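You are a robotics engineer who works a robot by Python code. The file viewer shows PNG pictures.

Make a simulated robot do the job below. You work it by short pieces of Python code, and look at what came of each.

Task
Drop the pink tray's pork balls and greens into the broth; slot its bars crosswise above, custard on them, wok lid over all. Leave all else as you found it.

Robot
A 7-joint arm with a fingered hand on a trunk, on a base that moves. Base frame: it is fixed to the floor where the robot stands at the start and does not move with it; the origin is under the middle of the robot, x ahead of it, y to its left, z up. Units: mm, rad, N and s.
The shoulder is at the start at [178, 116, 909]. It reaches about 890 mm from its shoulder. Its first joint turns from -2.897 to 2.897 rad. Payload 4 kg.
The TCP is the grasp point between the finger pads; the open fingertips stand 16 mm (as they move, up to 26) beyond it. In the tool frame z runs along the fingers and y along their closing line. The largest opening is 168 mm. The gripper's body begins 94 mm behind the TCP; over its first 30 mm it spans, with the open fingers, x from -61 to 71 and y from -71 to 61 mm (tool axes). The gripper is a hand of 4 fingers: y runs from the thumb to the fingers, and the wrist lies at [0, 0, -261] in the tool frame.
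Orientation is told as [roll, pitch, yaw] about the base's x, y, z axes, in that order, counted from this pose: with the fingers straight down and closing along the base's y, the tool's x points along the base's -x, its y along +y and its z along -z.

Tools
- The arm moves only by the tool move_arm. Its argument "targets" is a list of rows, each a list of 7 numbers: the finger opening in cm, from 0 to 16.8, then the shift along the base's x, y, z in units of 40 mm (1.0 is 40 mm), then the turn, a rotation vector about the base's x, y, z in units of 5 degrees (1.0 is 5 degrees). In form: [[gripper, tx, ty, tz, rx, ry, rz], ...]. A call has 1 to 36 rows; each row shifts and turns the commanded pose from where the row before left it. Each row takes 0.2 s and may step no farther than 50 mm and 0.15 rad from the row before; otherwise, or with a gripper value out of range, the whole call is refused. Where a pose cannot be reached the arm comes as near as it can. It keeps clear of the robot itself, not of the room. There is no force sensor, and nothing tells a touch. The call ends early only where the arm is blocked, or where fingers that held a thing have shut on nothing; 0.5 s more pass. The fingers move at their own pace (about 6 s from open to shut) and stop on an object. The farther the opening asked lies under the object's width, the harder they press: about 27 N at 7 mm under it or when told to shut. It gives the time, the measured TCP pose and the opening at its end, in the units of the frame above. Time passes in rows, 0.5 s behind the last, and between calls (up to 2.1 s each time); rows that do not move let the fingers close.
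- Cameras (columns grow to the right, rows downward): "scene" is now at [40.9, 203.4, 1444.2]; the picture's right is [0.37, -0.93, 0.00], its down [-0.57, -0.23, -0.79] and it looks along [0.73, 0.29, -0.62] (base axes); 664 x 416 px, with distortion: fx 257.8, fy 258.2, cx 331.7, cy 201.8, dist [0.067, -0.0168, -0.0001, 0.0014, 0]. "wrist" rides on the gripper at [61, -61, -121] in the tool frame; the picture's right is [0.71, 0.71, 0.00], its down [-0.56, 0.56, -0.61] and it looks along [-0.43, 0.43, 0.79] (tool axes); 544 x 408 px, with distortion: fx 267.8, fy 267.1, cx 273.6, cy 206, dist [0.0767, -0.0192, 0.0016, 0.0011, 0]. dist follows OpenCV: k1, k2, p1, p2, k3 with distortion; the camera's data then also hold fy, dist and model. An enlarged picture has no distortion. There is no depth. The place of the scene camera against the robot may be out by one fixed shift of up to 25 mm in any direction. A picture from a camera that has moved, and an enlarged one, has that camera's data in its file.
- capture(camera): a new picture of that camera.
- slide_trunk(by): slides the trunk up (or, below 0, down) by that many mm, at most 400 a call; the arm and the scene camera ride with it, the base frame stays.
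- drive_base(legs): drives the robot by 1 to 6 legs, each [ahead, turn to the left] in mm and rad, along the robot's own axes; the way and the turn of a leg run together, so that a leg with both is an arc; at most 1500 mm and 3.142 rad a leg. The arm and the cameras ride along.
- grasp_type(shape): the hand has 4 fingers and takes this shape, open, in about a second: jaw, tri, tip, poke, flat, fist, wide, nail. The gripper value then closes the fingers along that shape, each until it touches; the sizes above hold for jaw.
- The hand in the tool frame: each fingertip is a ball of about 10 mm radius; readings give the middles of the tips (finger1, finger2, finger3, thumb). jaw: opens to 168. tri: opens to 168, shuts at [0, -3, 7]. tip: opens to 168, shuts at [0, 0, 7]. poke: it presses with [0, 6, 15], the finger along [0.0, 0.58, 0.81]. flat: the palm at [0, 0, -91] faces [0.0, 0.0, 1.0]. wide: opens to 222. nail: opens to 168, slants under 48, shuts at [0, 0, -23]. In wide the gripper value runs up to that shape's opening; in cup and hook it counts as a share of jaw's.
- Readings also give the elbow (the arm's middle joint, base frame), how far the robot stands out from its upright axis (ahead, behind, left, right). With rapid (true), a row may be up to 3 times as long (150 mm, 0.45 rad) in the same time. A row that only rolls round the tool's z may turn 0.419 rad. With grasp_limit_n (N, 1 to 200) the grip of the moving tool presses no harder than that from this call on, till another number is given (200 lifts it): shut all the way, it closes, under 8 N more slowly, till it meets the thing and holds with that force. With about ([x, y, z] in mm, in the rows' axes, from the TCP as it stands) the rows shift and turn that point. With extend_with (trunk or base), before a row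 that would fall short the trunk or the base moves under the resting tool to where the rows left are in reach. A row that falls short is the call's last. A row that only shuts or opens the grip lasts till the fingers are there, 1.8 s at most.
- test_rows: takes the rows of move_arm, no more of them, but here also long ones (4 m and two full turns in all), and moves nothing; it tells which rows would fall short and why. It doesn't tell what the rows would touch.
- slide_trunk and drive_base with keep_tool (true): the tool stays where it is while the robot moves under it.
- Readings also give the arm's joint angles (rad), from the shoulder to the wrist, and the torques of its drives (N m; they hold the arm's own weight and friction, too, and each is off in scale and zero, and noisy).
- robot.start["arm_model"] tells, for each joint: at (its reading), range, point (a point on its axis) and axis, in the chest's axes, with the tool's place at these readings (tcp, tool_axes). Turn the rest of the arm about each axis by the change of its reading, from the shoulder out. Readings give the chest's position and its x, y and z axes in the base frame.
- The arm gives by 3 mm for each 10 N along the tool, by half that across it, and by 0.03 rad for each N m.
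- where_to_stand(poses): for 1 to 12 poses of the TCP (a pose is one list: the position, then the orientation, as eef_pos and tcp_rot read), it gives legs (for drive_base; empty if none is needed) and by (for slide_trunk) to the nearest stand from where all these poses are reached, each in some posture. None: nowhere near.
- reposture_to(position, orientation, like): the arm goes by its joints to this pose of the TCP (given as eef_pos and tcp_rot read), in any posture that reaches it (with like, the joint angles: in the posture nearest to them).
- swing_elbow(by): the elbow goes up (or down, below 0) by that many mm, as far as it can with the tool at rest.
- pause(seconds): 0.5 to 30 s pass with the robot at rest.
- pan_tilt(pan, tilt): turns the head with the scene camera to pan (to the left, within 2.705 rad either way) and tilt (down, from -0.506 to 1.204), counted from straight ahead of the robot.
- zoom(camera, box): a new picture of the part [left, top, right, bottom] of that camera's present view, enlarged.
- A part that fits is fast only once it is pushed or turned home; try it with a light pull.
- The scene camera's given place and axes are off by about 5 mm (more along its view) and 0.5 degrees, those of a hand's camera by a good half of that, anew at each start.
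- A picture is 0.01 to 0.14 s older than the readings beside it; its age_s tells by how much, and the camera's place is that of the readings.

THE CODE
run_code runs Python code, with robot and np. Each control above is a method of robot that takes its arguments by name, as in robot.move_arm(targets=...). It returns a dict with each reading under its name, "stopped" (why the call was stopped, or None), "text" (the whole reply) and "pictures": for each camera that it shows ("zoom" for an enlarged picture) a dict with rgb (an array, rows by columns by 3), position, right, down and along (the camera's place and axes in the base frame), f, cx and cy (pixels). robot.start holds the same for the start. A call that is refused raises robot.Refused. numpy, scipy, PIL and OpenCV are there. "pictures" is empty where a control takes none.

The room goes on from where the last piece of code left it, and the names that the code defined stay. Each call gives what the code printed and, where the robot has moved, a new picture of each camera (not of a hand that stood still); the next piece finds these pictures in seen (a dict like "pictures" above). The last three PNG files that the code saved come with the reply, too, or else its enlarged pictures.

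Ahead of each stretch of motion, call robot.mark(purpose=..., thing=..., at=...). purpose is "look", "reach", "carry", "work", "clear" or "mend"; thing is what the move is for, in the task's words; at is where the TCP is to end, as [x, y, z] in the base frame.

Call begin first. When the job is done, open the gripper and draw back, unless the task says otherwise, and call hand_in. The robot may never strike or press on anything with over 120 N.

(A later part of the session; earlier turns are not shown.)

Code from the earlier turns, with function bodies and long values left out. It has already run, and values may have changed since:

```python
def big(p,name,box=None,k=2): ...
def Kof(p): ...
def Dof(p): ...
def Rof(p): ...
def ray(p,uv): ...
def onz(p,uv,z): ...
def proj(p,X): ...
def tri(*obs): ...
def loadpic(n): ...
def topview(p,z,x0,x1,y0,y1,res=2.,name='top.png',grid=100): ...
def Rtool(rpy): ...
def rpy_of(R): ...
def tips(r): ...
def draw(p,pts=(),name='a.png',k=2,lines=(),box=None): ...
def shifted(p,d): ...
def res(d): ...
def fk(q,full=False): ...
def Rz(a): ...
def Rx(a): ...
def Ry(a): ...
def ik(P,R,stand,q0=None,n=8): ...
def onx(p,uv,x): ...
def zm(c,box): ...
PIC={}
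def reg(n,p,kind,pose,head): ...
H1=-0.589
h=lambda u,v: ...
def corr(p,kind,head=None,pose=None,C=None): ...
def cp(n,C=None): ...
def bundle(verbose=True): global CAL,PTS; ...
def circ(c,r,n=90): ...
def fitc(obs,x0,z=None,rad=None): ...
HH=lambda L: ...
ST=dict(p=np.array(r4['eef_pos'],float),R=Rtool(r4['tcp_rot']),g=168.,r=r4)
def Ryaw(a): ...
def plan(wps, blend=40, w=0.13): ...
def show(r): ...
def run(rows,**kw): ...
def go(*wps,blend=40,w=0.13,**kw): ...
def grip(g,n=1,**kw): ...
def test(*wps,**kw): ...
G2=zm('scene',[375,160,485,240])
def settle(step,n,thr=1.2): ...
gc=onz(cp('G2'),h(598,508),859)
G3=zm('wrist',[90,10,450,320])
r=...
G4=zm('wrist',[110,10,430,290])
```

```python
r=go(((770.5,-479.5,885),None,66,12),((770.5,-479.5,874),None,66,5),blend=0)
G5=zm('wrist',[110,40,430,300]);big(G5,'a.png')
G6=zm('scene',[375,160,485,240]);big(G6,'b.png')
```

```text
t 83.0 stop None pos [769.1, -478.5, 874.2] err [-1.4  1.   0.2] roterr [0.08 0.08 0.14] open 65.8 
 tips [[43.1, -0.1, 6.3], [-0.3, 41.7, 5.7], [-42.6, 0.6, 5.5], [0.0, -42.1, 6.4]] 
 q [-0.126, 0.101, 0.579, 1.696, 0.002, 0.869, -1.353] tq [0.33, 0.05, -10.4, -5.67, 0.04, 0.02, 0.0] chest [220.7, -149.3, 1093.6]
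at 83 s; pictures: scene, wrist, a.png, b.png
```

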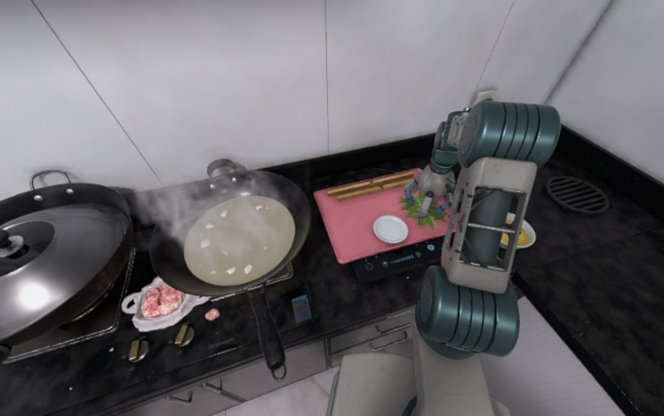

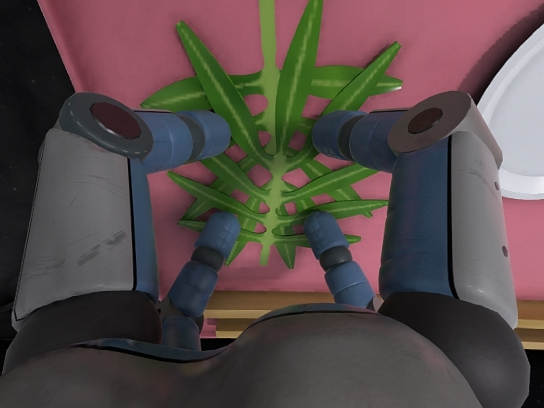

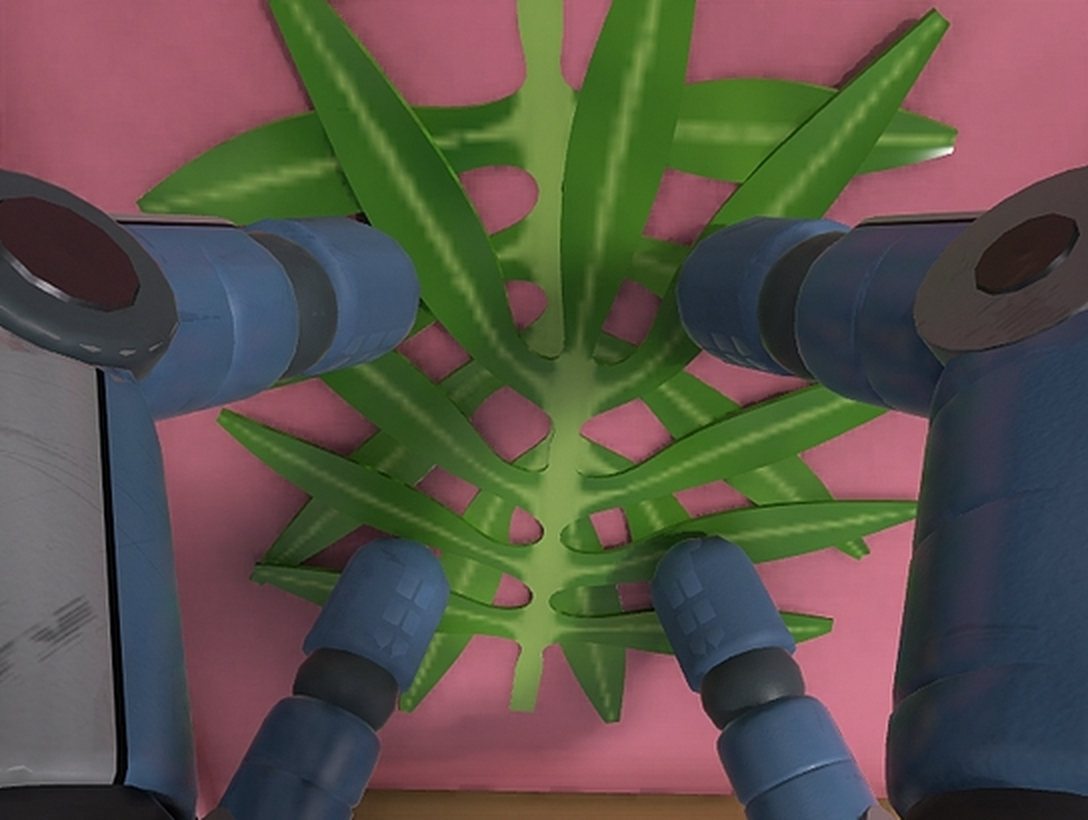

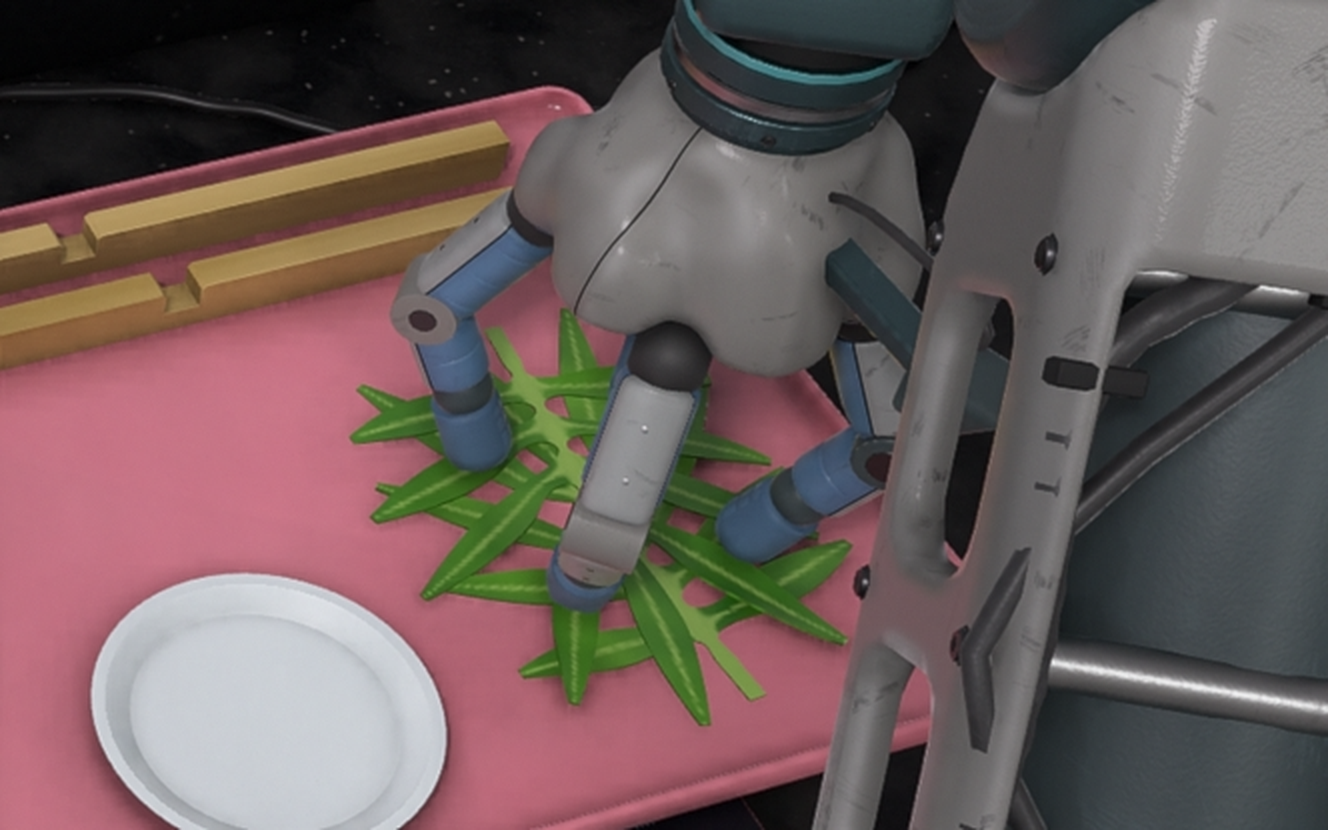

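```python
r=run([[6.6,0,0,-1.3/40,0,0,0],[0,0,0,0,0,0,0],[0,0,0,0,0,0,0],[0,0,0,0,0,0,0]],grasp_limit_n=20)
G5=zm('wrist',[110,40,430,300]);big(G5,'a.png')
G6=zm('scene',[375,160,485,240]);big(G6,'b.png')
```

```text
t 86.9 stop None pos [769.1, -478.0, 874.1] err [-1.4  1.5  1.4] roterr [ 0.    0.   -0.03] open 12.4 
 tips [[16.3, 0.5, 5.9], [0.6, 21.0, 5.1], [-10.1, -0.1, 5.7], [-0.6, -12.6, 5.7]] 
 q [-0.124, 0.103, 0.579, 1.698, -0.003, 0.866, -1.349] tq [0.7, 0.41, -9.37, -4.89, 0.32, 0.16, -0.04] chest [221.0, -148.9, 1093.1]
at 87 s; pictures: scene, wrist, a.png, b.png
```

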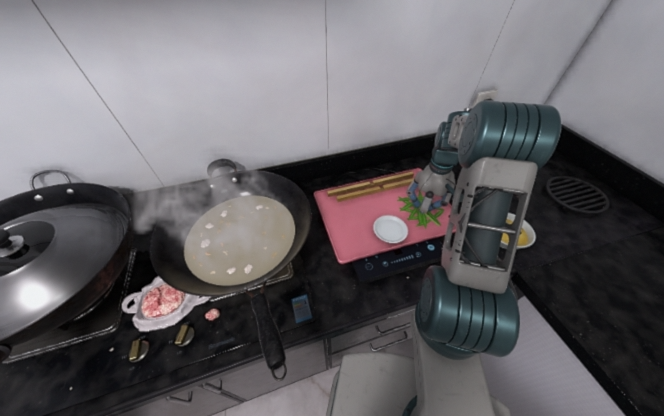

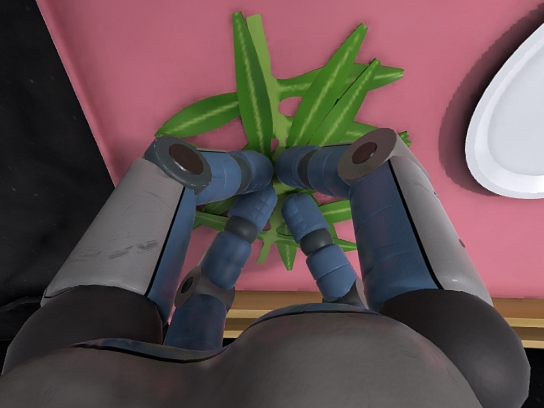

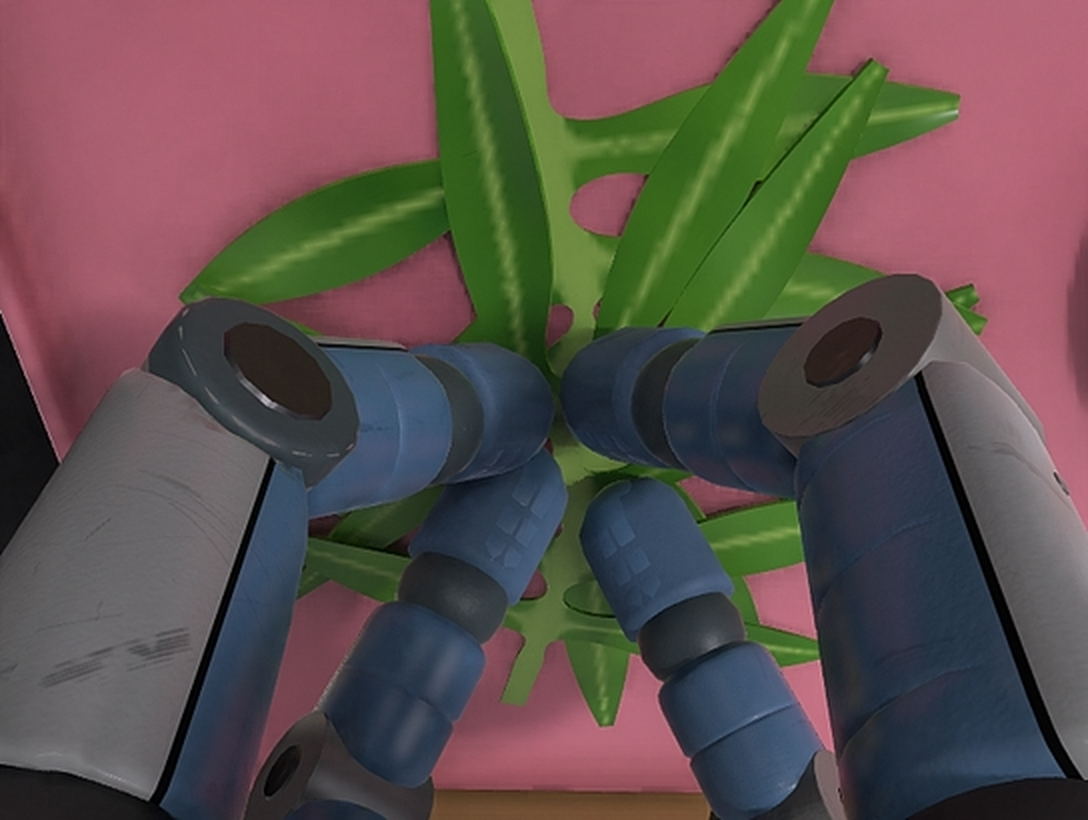

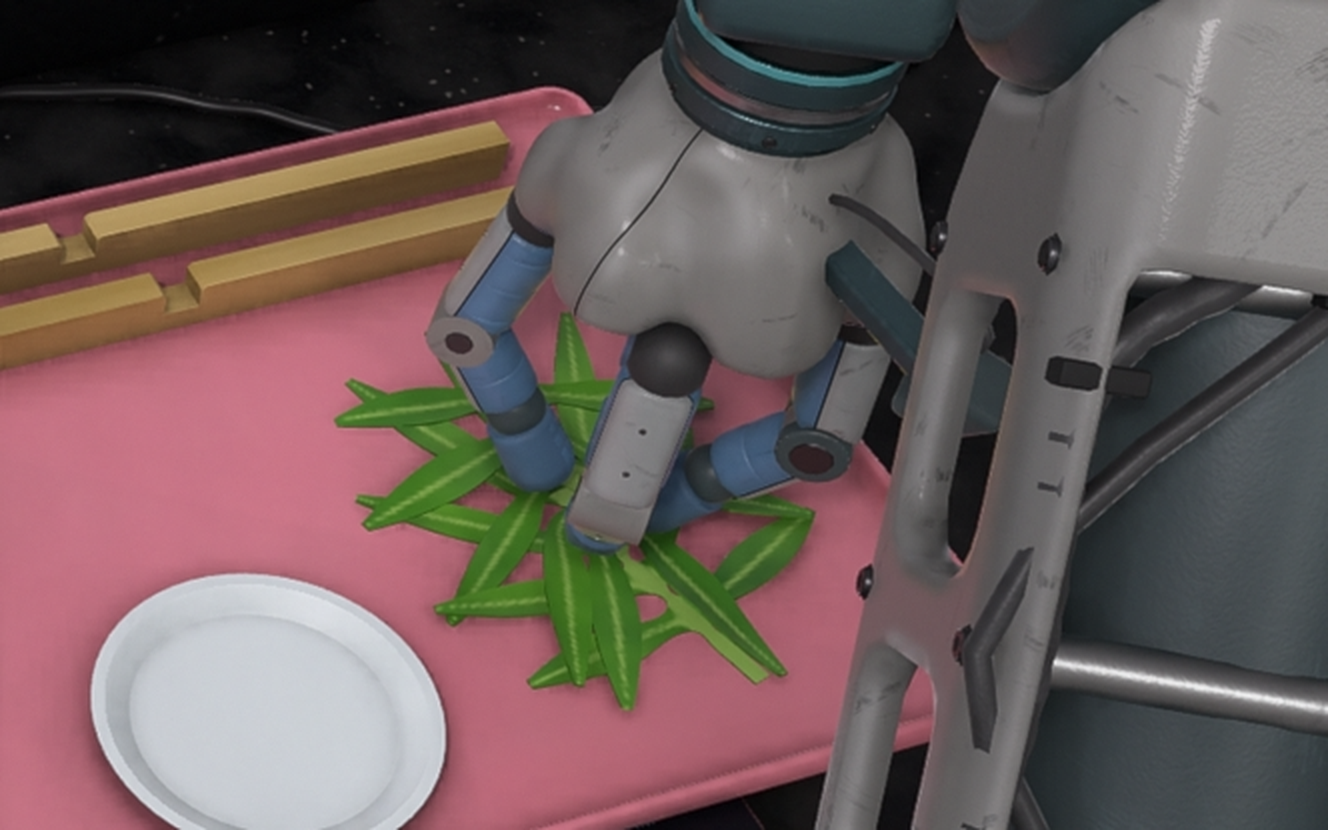

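```python
robot.mark(purpose="carry", thing="greens", at=[843,96,950])
r=go(((770.5,-479.5,880),None,None,3),((770.5,-479.5,910),None,None,8),blend=0)
G5=zm('wrist',[110,40,430,300]);big(G5,'a.png')
G6=zm('scene',[375,160,485,240]);big(G6,'b.png')
```

```text
t 89.1 stop None pos [769.5, -479.3, 910.5] err [-1.   0.2  0.5] roterr [ 0.12 -0.04 -0.09] open 0.0 
 tips [[10.6, -0.1, 8.5], [-0.1, 10.5, 8.7], [-10.5, -0.1, 7.5], [-0.1, -10.8, 9.3]] 
 q [-0.12, 0.098, 0.508, 1.669, -0.005, 0.965, -1.347] tq [0.41, 0.05, -10.32, -6.15, 0.05, 0.16, -0.04] chest [221.3, -149.3, 1093.0]
at 89 s; pictures: scene, wrist, a.png, b.png
```

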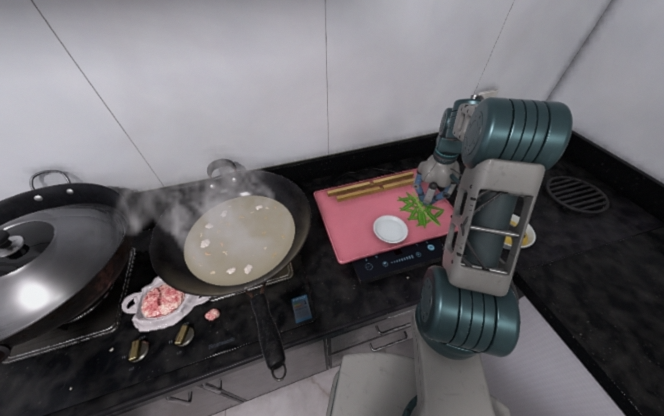

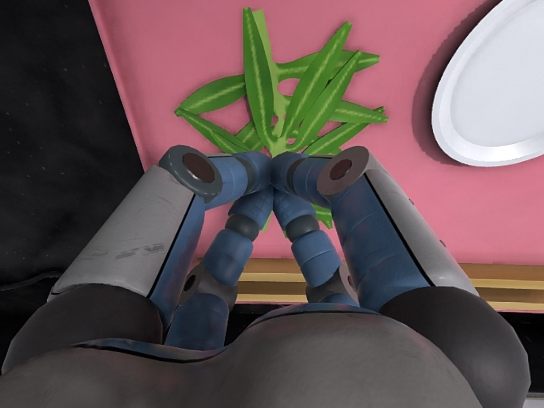

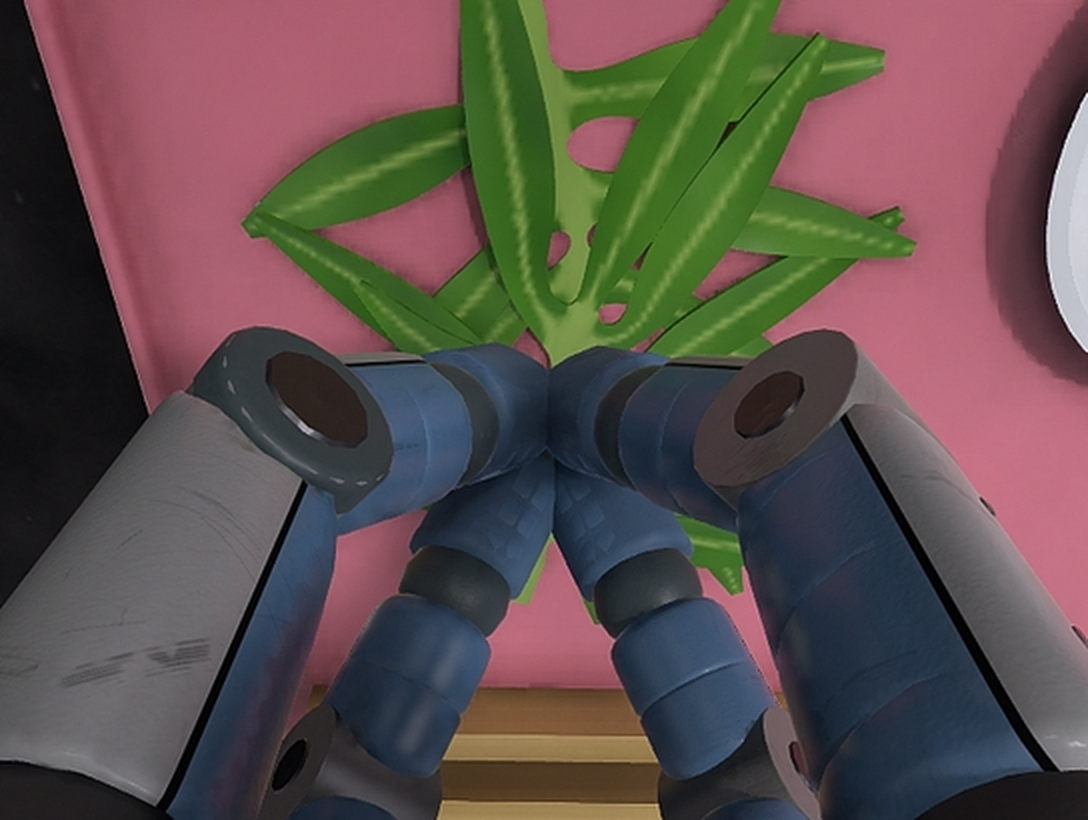

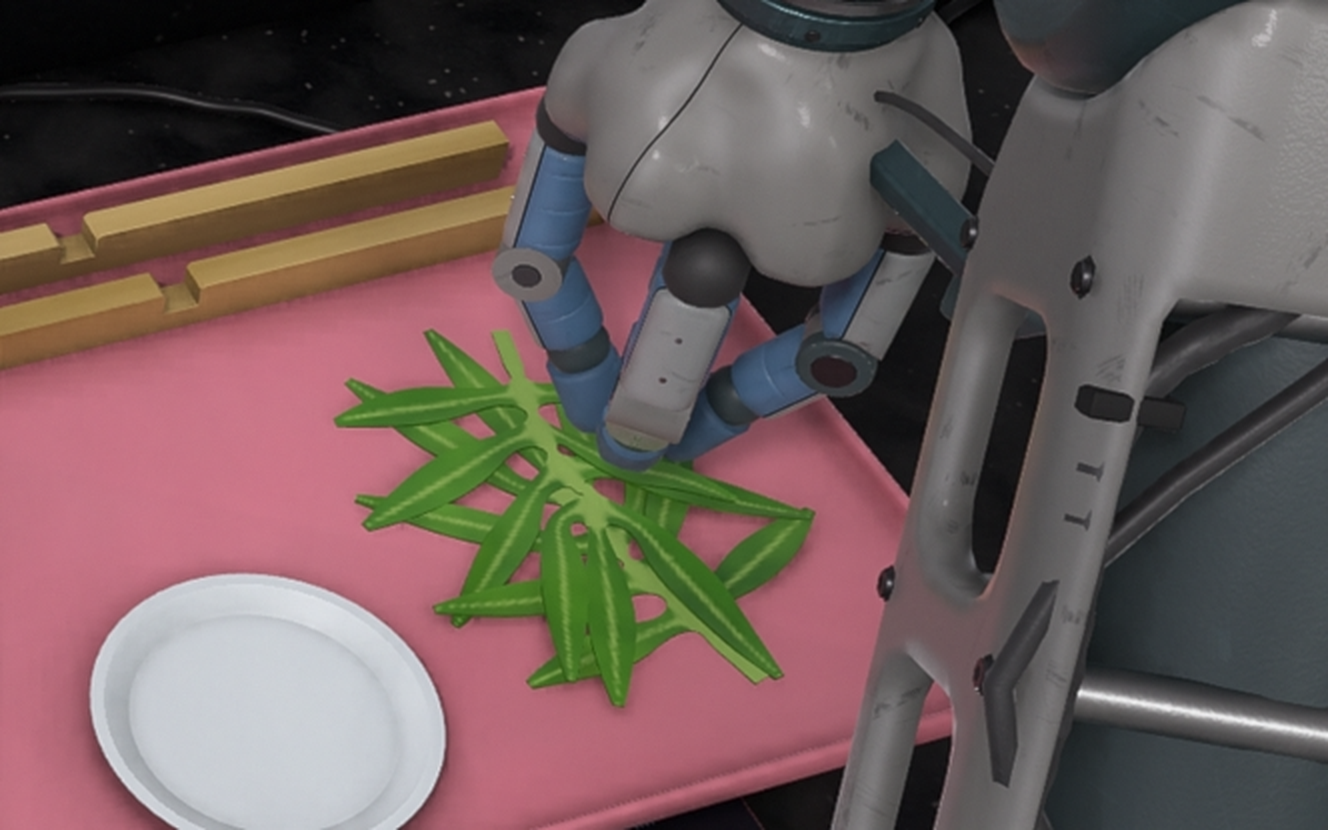

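```python
robot.mark(purpose="mend", thing="greens", at=[770,-479,874])
r=grip(80,2,grasp_limit_n=200)
G5=zm('wrist',[180,60,370,230]);reg('G5',G5,'w','w13',H1);big(G5,'a.png')
G6=zm('scene',[395,188,451,230]);reg('G6',G6,'s','s4',H1);big(G6,'b.png')
G7=zm('wrist',[130,0,430,250]);reg('G7',G7,'w','w13',H1);topview(cp('G7'),859,660,880,-590,-370,res=0.25,name='c.png',grid=20);
```

```text
t 90.8 stop None pos [769.4, -479.2, 910.3] err [-1.1  0.3  0.3] roterr [ 0.12 -0.04 -0.09] open 79.9 
 tips [[49.8, 0.2, 7.0], [0.1, 50.4, 7.1], [-50.6, 1.0, 7.3], [-0.5, -49.8, 6.9]] 
 q [-0.12, 0.098, 0.508, 1.669, -0.005, 0.965, -1.347] tq [0.31, -0.01, -10.51, -6.03, 0.02, 0.06, -0.04] chest [221.3, -149.3, 1093.0]
at 91 s; pictures: scene, wrist, a.png, b.png, c.png
```

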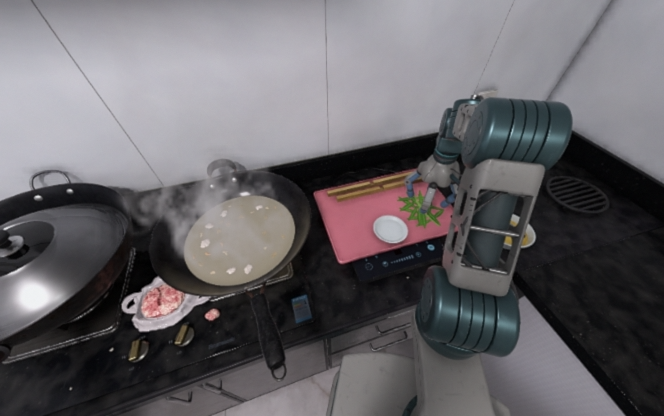

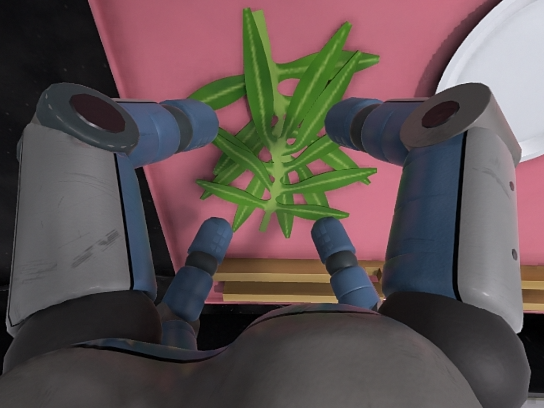

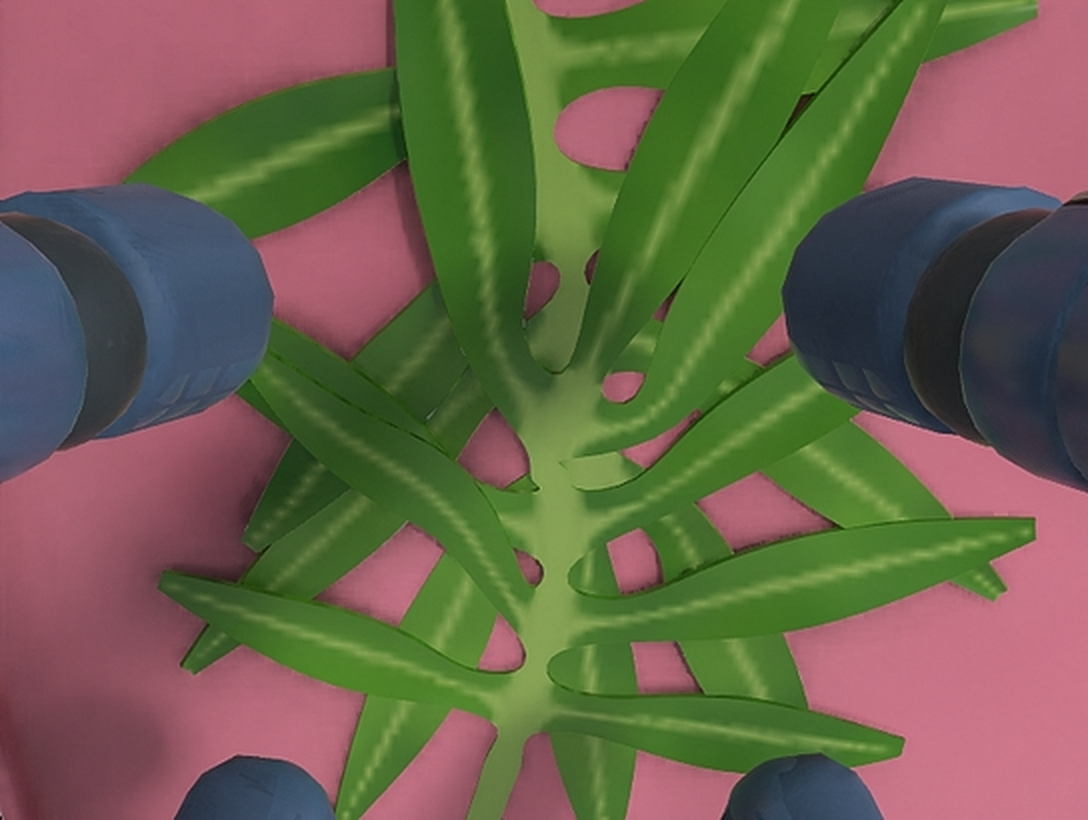

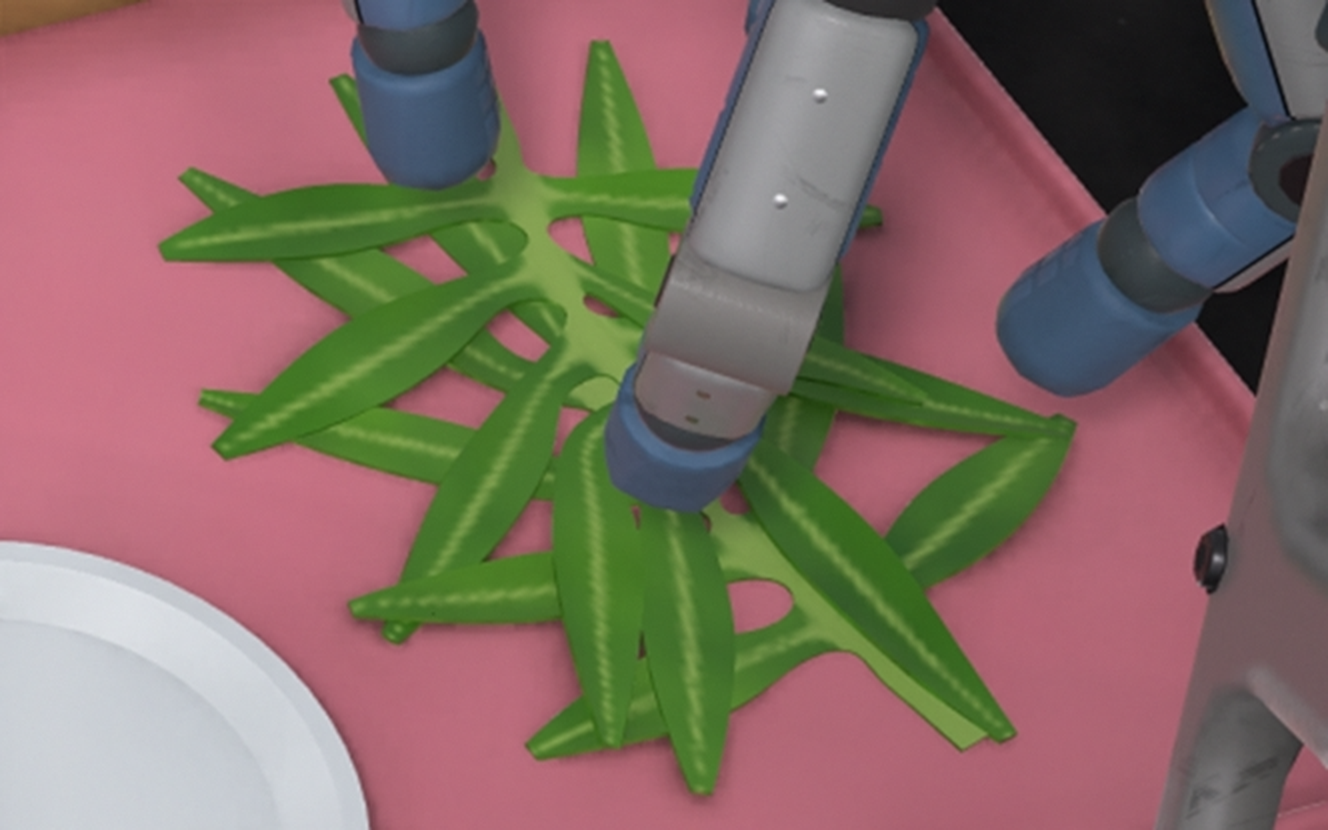

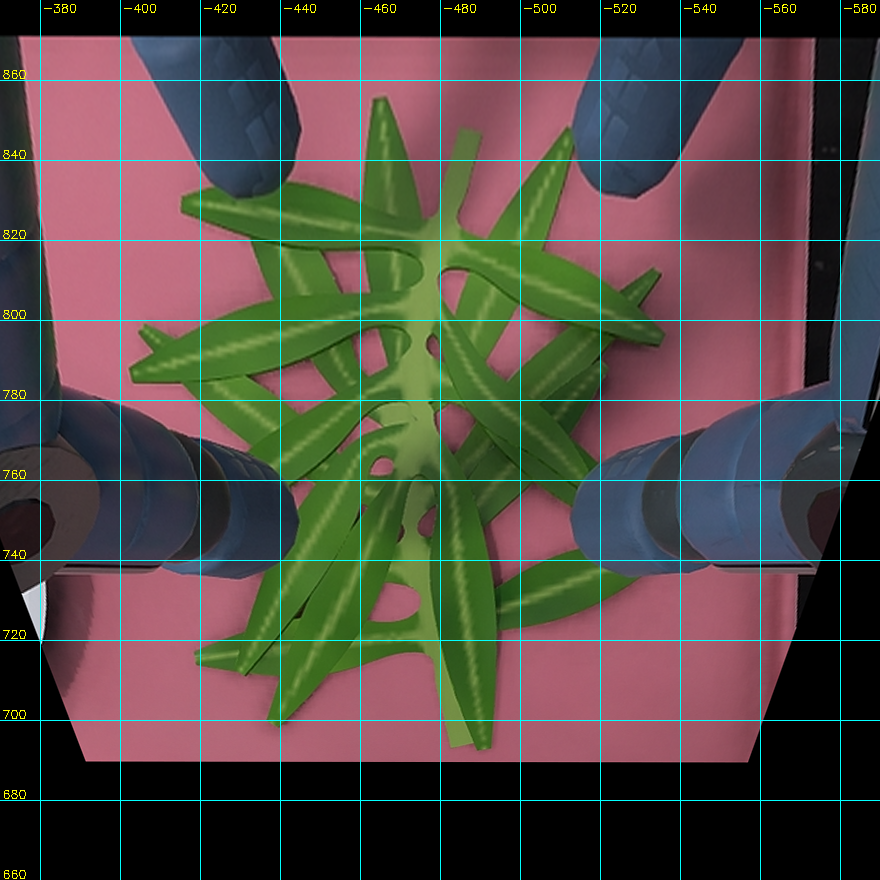

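```python
r=go(((773,-479,890),Ryaw(2),84,12),((773,-479,873.3),None,84,6),blend=0)
G5=zm('wrist',[110,20,430,300]);big(G5,'a.png')
r=run([[7.6,0,0,0,0,0,0],[6.4,0,0,0,0,0,0],[5.0,0,0,0,0,0,0]])
G5=zm('wrist',[110,20,430,300]);big(G5,'b.png')
G6=zm('scene',[385,175,465,235]);big(G6,'c.png')
```

```text
t 93.2 stop None pos [772.0, -478.0, 874.7] err [-1.   1.   1.4] roterr [ 0.11  0.23 -0.11] open 83.3 
 tips [[51.3, 0.4, 7.2], [-0.1, 51.1, 7.4], [-50.6, 0.1, 7.0], [-0.4, -50.9, 7.5]] 
 q [-0.009, -0.066, 0.586, 1.684, 0.0, 0.874, -2.121] tq [0.7, 0.06, -9.71, -5.05, -0.05, -0.12, 0.0] chest [221.1, -149.2, 1093.1]
t 95.3 stop stopped in row 3: the held thing left the tool; the commanded pose is now the measured one pos [770.3, -479.6, 873.4] err [-2.7 -0.6  0.1] roterr [ 0.11  0.23 -0.11] open 48.0 
 tips [[27.2, 0.5, 5.1], [-0.2, 28.1, 5.1], [-29.2, -0.4, 5.5], [-0.4, -30.7, 4.6]] 
 q [-0.009, -0.066, 0.588, 1.684, 0.0, 0.873, -2.119] tq [0.2, 0.08, -10.74, -5.49, 0.23, -0.1, -0.06] chest [221.3, -149.3, 1093.0]
time_s: 95.3
eef_pos: [770.3, -479.6, 873.4]
tcp_rot: [0.002, 0.004, 0.033]
opening: 48.0
shape: jaw
fingertips: [[27.2, 0.5, 5.1], [-0.2, 28.1, 5.1], [-29.2, -0.4, 5.5], [-0.4, -30.7, 4.6]]
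joint angles: [-0.009, -0.066, 0.588, 1.684, 0.0, 0.873, -2.119]
joint torques: [0.2, 0.08, -10.74, -5.49, 0.23, -0.1, -0.06]
elbow: [561.9, -359.7, 1293.2]
joints allow a turn about the tool's z of: [5.411, -0.873]
trunk travel left (down, up): [-578.0, 12.0]
robot x, y, heading: [222.9, -150.8, -0.589]
stands out: [712.0, 261.0, 267.0, 267.0]
chest position: [221.3, -149.3, 1093.0]
chest axes: [[0.8311, -0.5562, -0.0001], [0.5562, 0.8311, -0.0001], [0.0001, 0.0, 1.0]]
head pan, tilt: [0.25, 0.848]
stopped in row 3: the held thing left the tool; the commanded pose is now the measured one
Traceback (most recent call last):
  File "code38", line 4, in <module>
    r=run([[7.6,0,0,0,0,0,0],[6.4,0,0,0,0,0,0],[5.0,0,0,0,0,0,0]])
  File "code19", line 34, in run
    print(r['text']);ST['p']=np.array(r['eef_pos'],float);ST['R']=Rtool(r['tcp_rot']);raise RuntimeError('stopped')
                                                                                      ^^^^^^^^^^^^^^^^^^^^^^^^^^^^^
RuntimeError: stopped
at 96 s; pictures: scene, wrist, a.png
```

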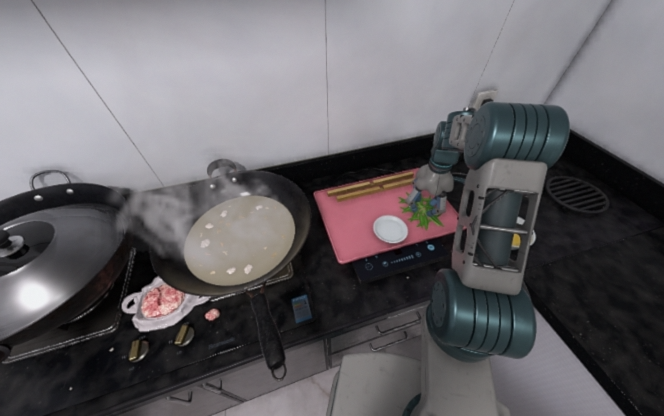

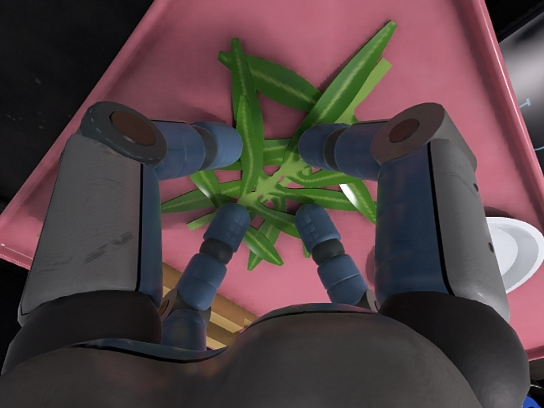

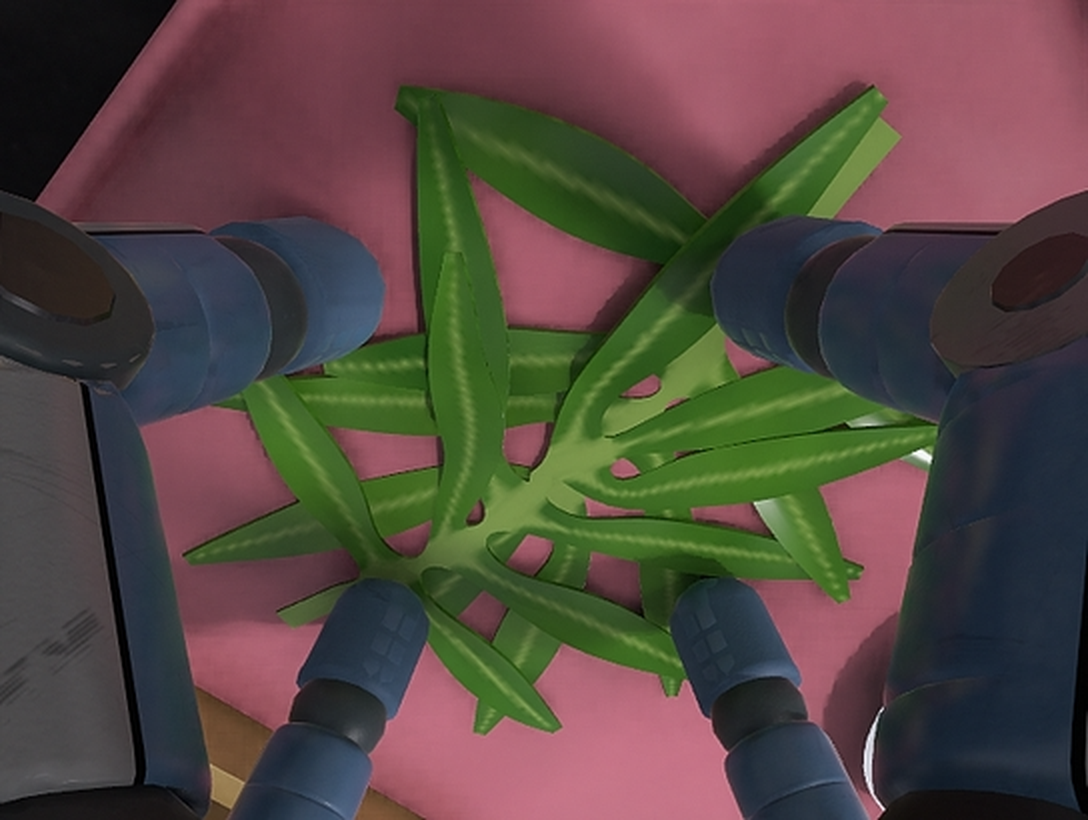

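```python
G5=zm('wrist',[110,20,430,300]);big(G5,'a.png')
G6=zm('scene',[385,175,465,235]);big(G6,'b.png')
topview(corr(G5,'w'),859,660,880,-590,-370,res=0.25,name='c.png',grid=20);
```

```text
at 96 s; pictures: a.png, b.png, c.png
```

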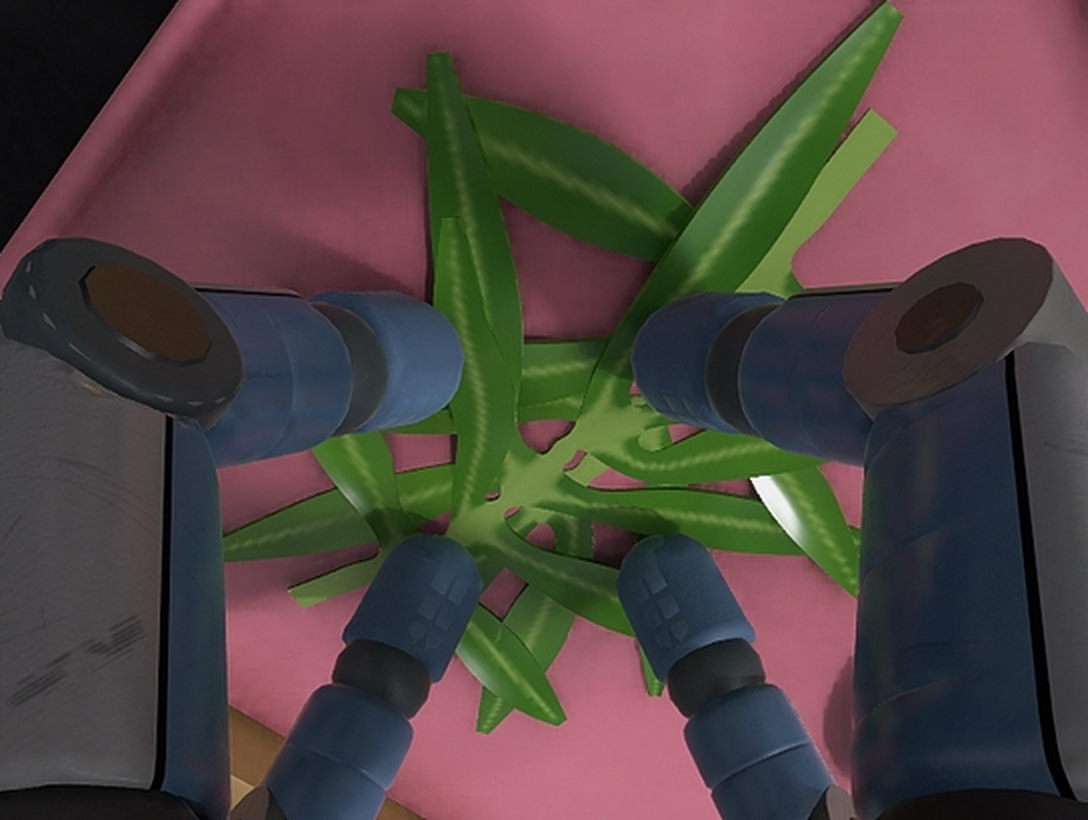

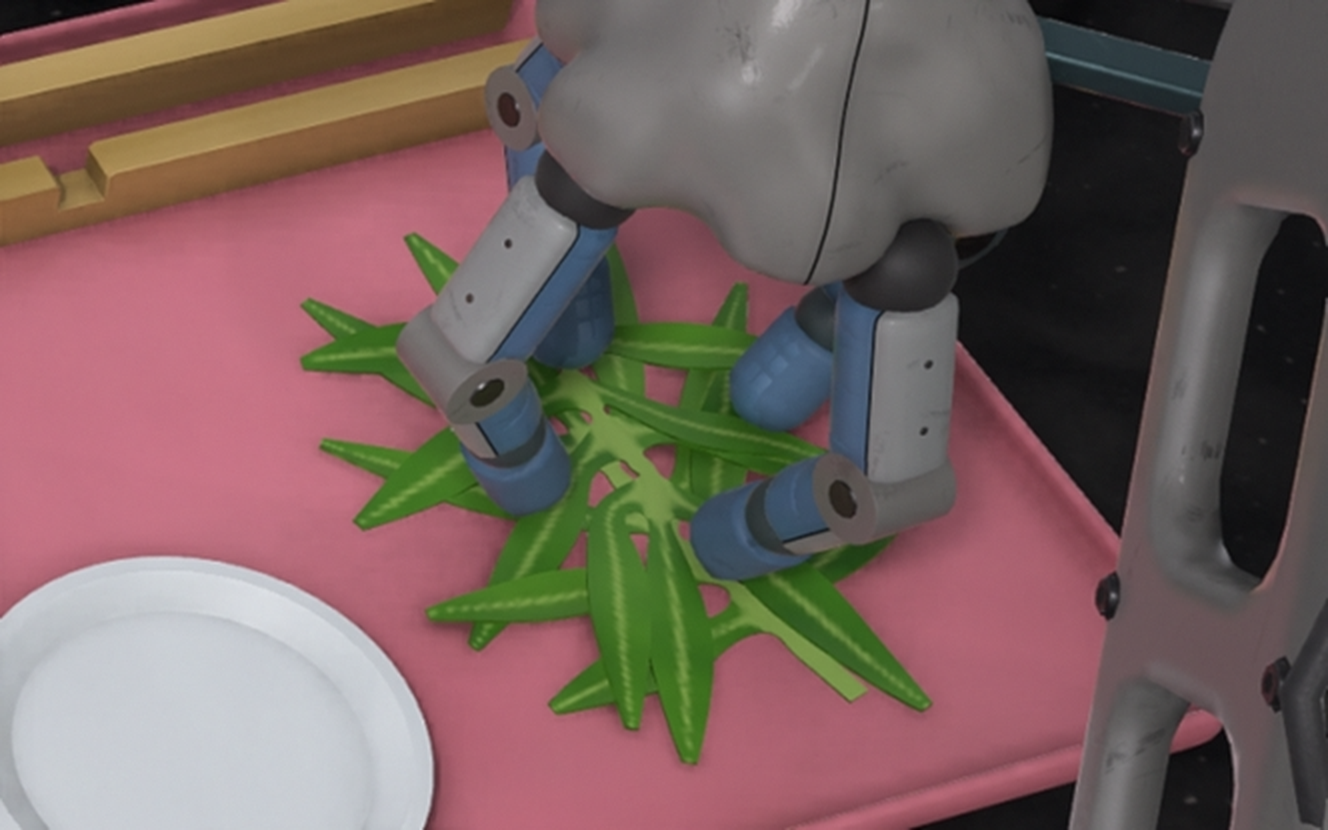

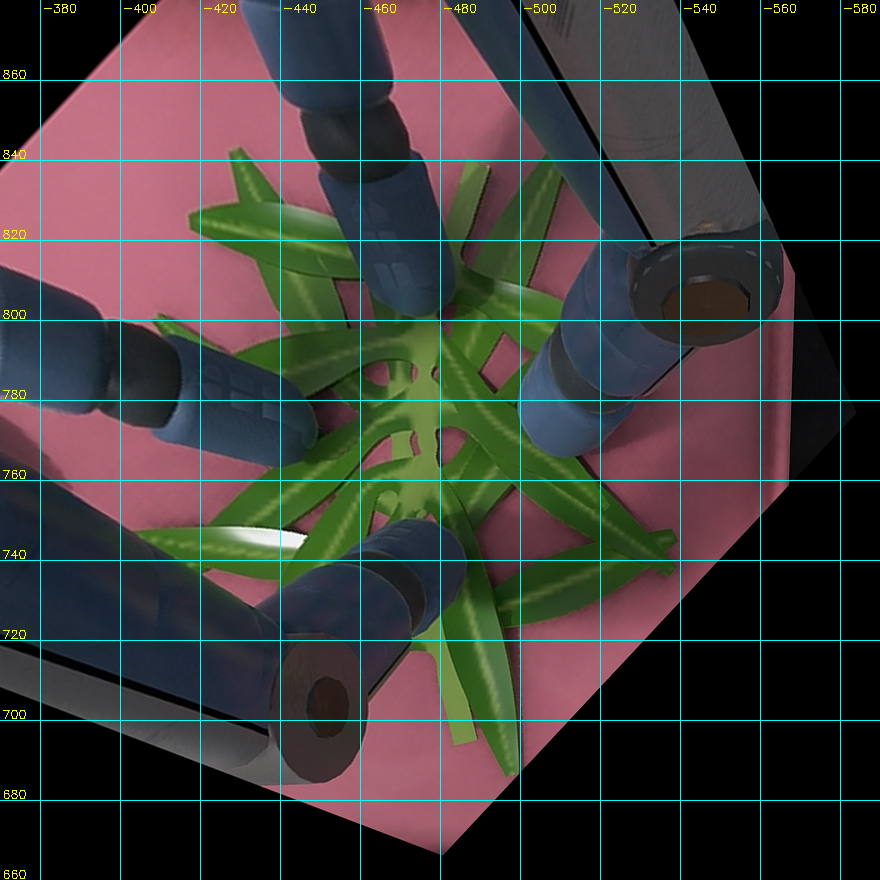

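```python
r=go(((772,-479,915),None,56,14))
show(robot.grasp_type(shape='nail'));ST['g']=168
r=grip(30,3)
G5=zm('wrist',[110,60,430,340]);draw(corr(G5,'w'),tips(r),'a.png')
G6=zm('scene',[375,160,475,235]);draw(corr(G6,'s',pose='s4'),tips(r),'b.png')
```

```text
t 97.3 stop None pos [775.1, -479.2, 914.8] err [ 3.1 -0.2 -0.2] roterr [0. 0. 0.] open 56.9 
 tips [[38.6, 1.2, 7.8], [0.3, 37.7, 5.9], [-38.5, -0.7, 6.5], [-0.4, -38.6, 7.6]] 
 q [-0.009, -0.07, 0.515, 1.644, 0.002, 0.988, -2.115] tq [0.58, 0.07, -10.8, -6.01, 0.02, 0.17, -0.06] chest [221.4, -149.4, 1093.0]
t 98.2 stop None pos [775.1, -479.2, 914.8] err [ 3.1 -0.2 -0.2] roterr [0. 0. 0.] open 168.0 
 tips [[118.4, -0.5, -8.8], [-0.3, 91.6, 6.5], [-120.5, -0.6, -9.2], [-0.8, -92.9, 7.7]] 
 q [-0.009, -0.07, 0.515, 1.642, 0.002, 0.988, -2.115] tq [0.37, 0.09, -10.84, -6.06, 0.09, 0.01, -0.04] chest [221.3, -149.3, 1093.0]
t 101.2 stop None pos [775.1, -479.2, 914.8] err [ 3.1 -0.2 -0.2] roterr [0. 0. 0.] open 29.2 
 tips [[123.6, -0.2, -13.8], [-0.8, 24.6, -23.3], [-123.5, -0.2, -12.8], [0.1, -23.6, -23.7]] 
 q [-0.009, -0.07, 0.515, 1.642, 0.002, 0.988, -2.115] tq [0.45, 0.07, -10.75, -6.09, 0.07, 0.02, -0.03] chest [221.3, -149.3, 1093.0]
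at 101 s; pictures: scene, wrist, a.png, b.png
```

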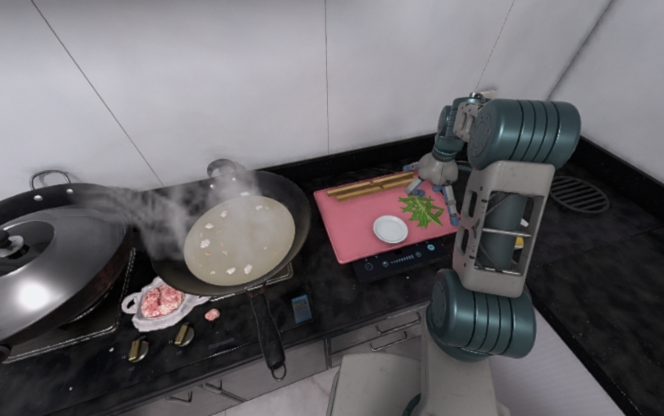

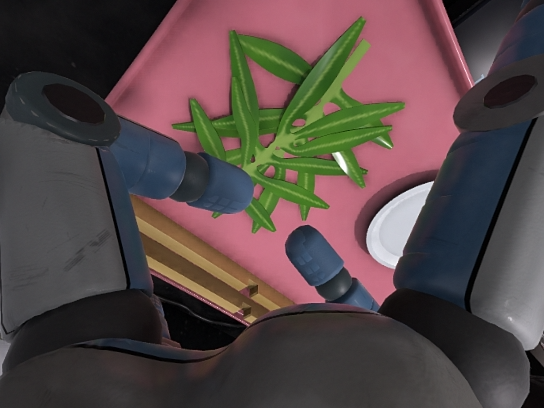

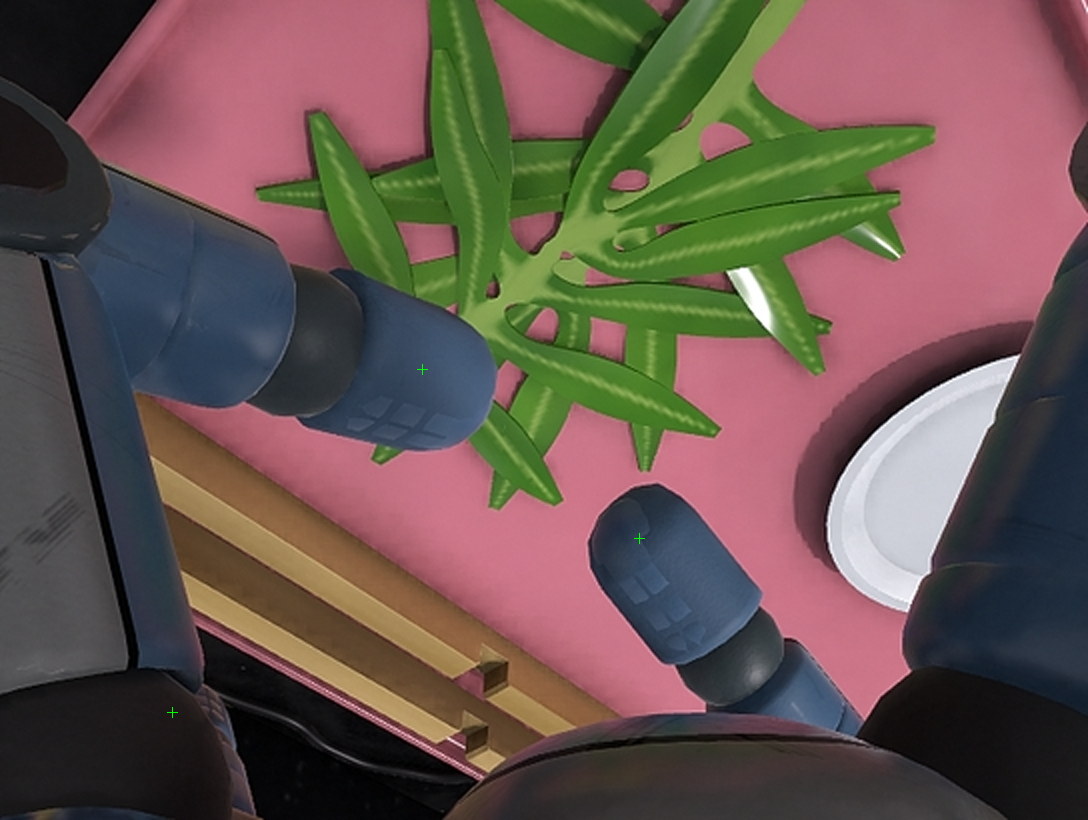

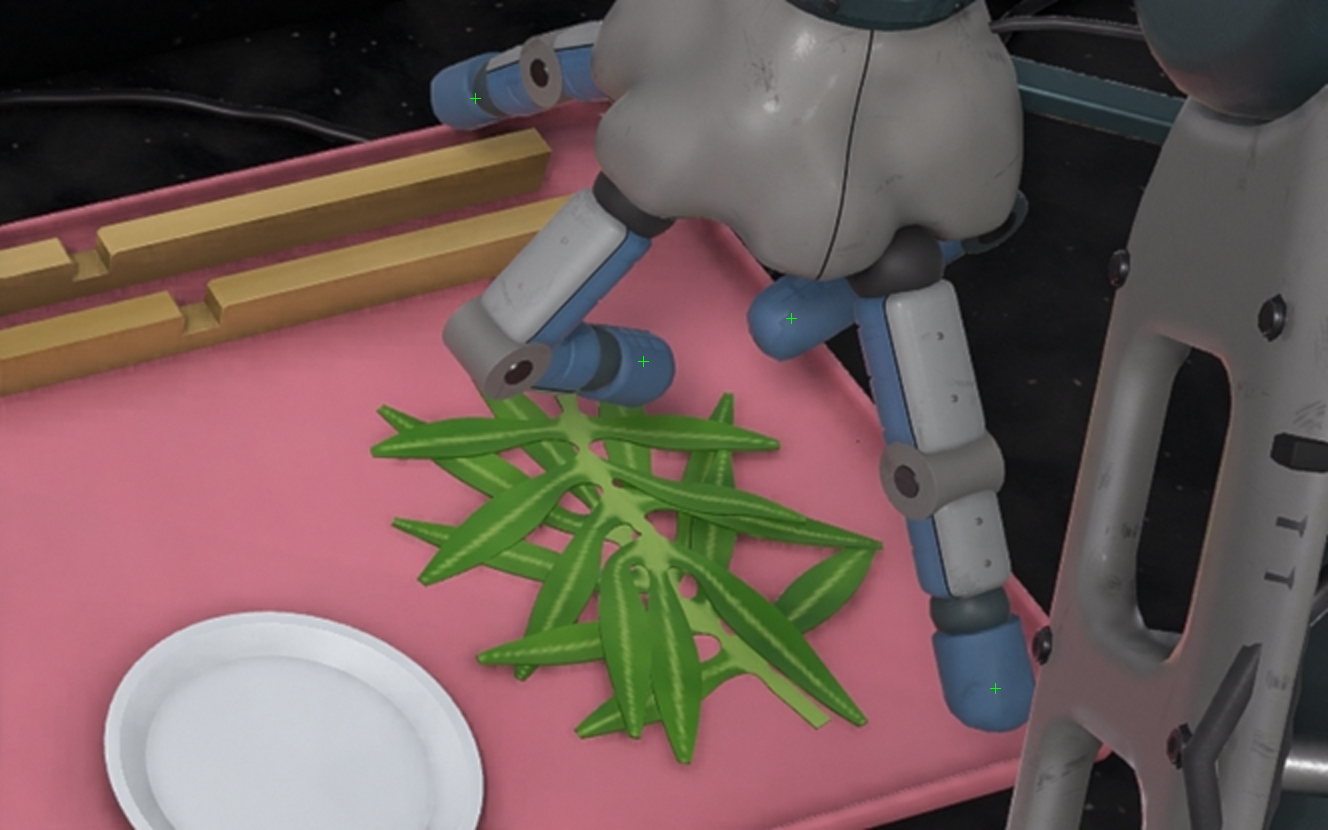

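```python
G7=zm('wrist',[140,0,430,250]);reg('G7',G7,'w','w14',H1);reg('G6',G6,'s','s4',H1);del PIC['G5']
topview(cp('G7'),859,660,880,-590,-370,res=0.25,name='a.png',grid=20);
G8=zm('wrist',[240,85,370,195]);big(G8,'b.png')
G9=zm('scene',[402,192,446,228]);big(G9,'c.png')
```

```text
at 101 s; pictures: a.png, b.png, c.png
```

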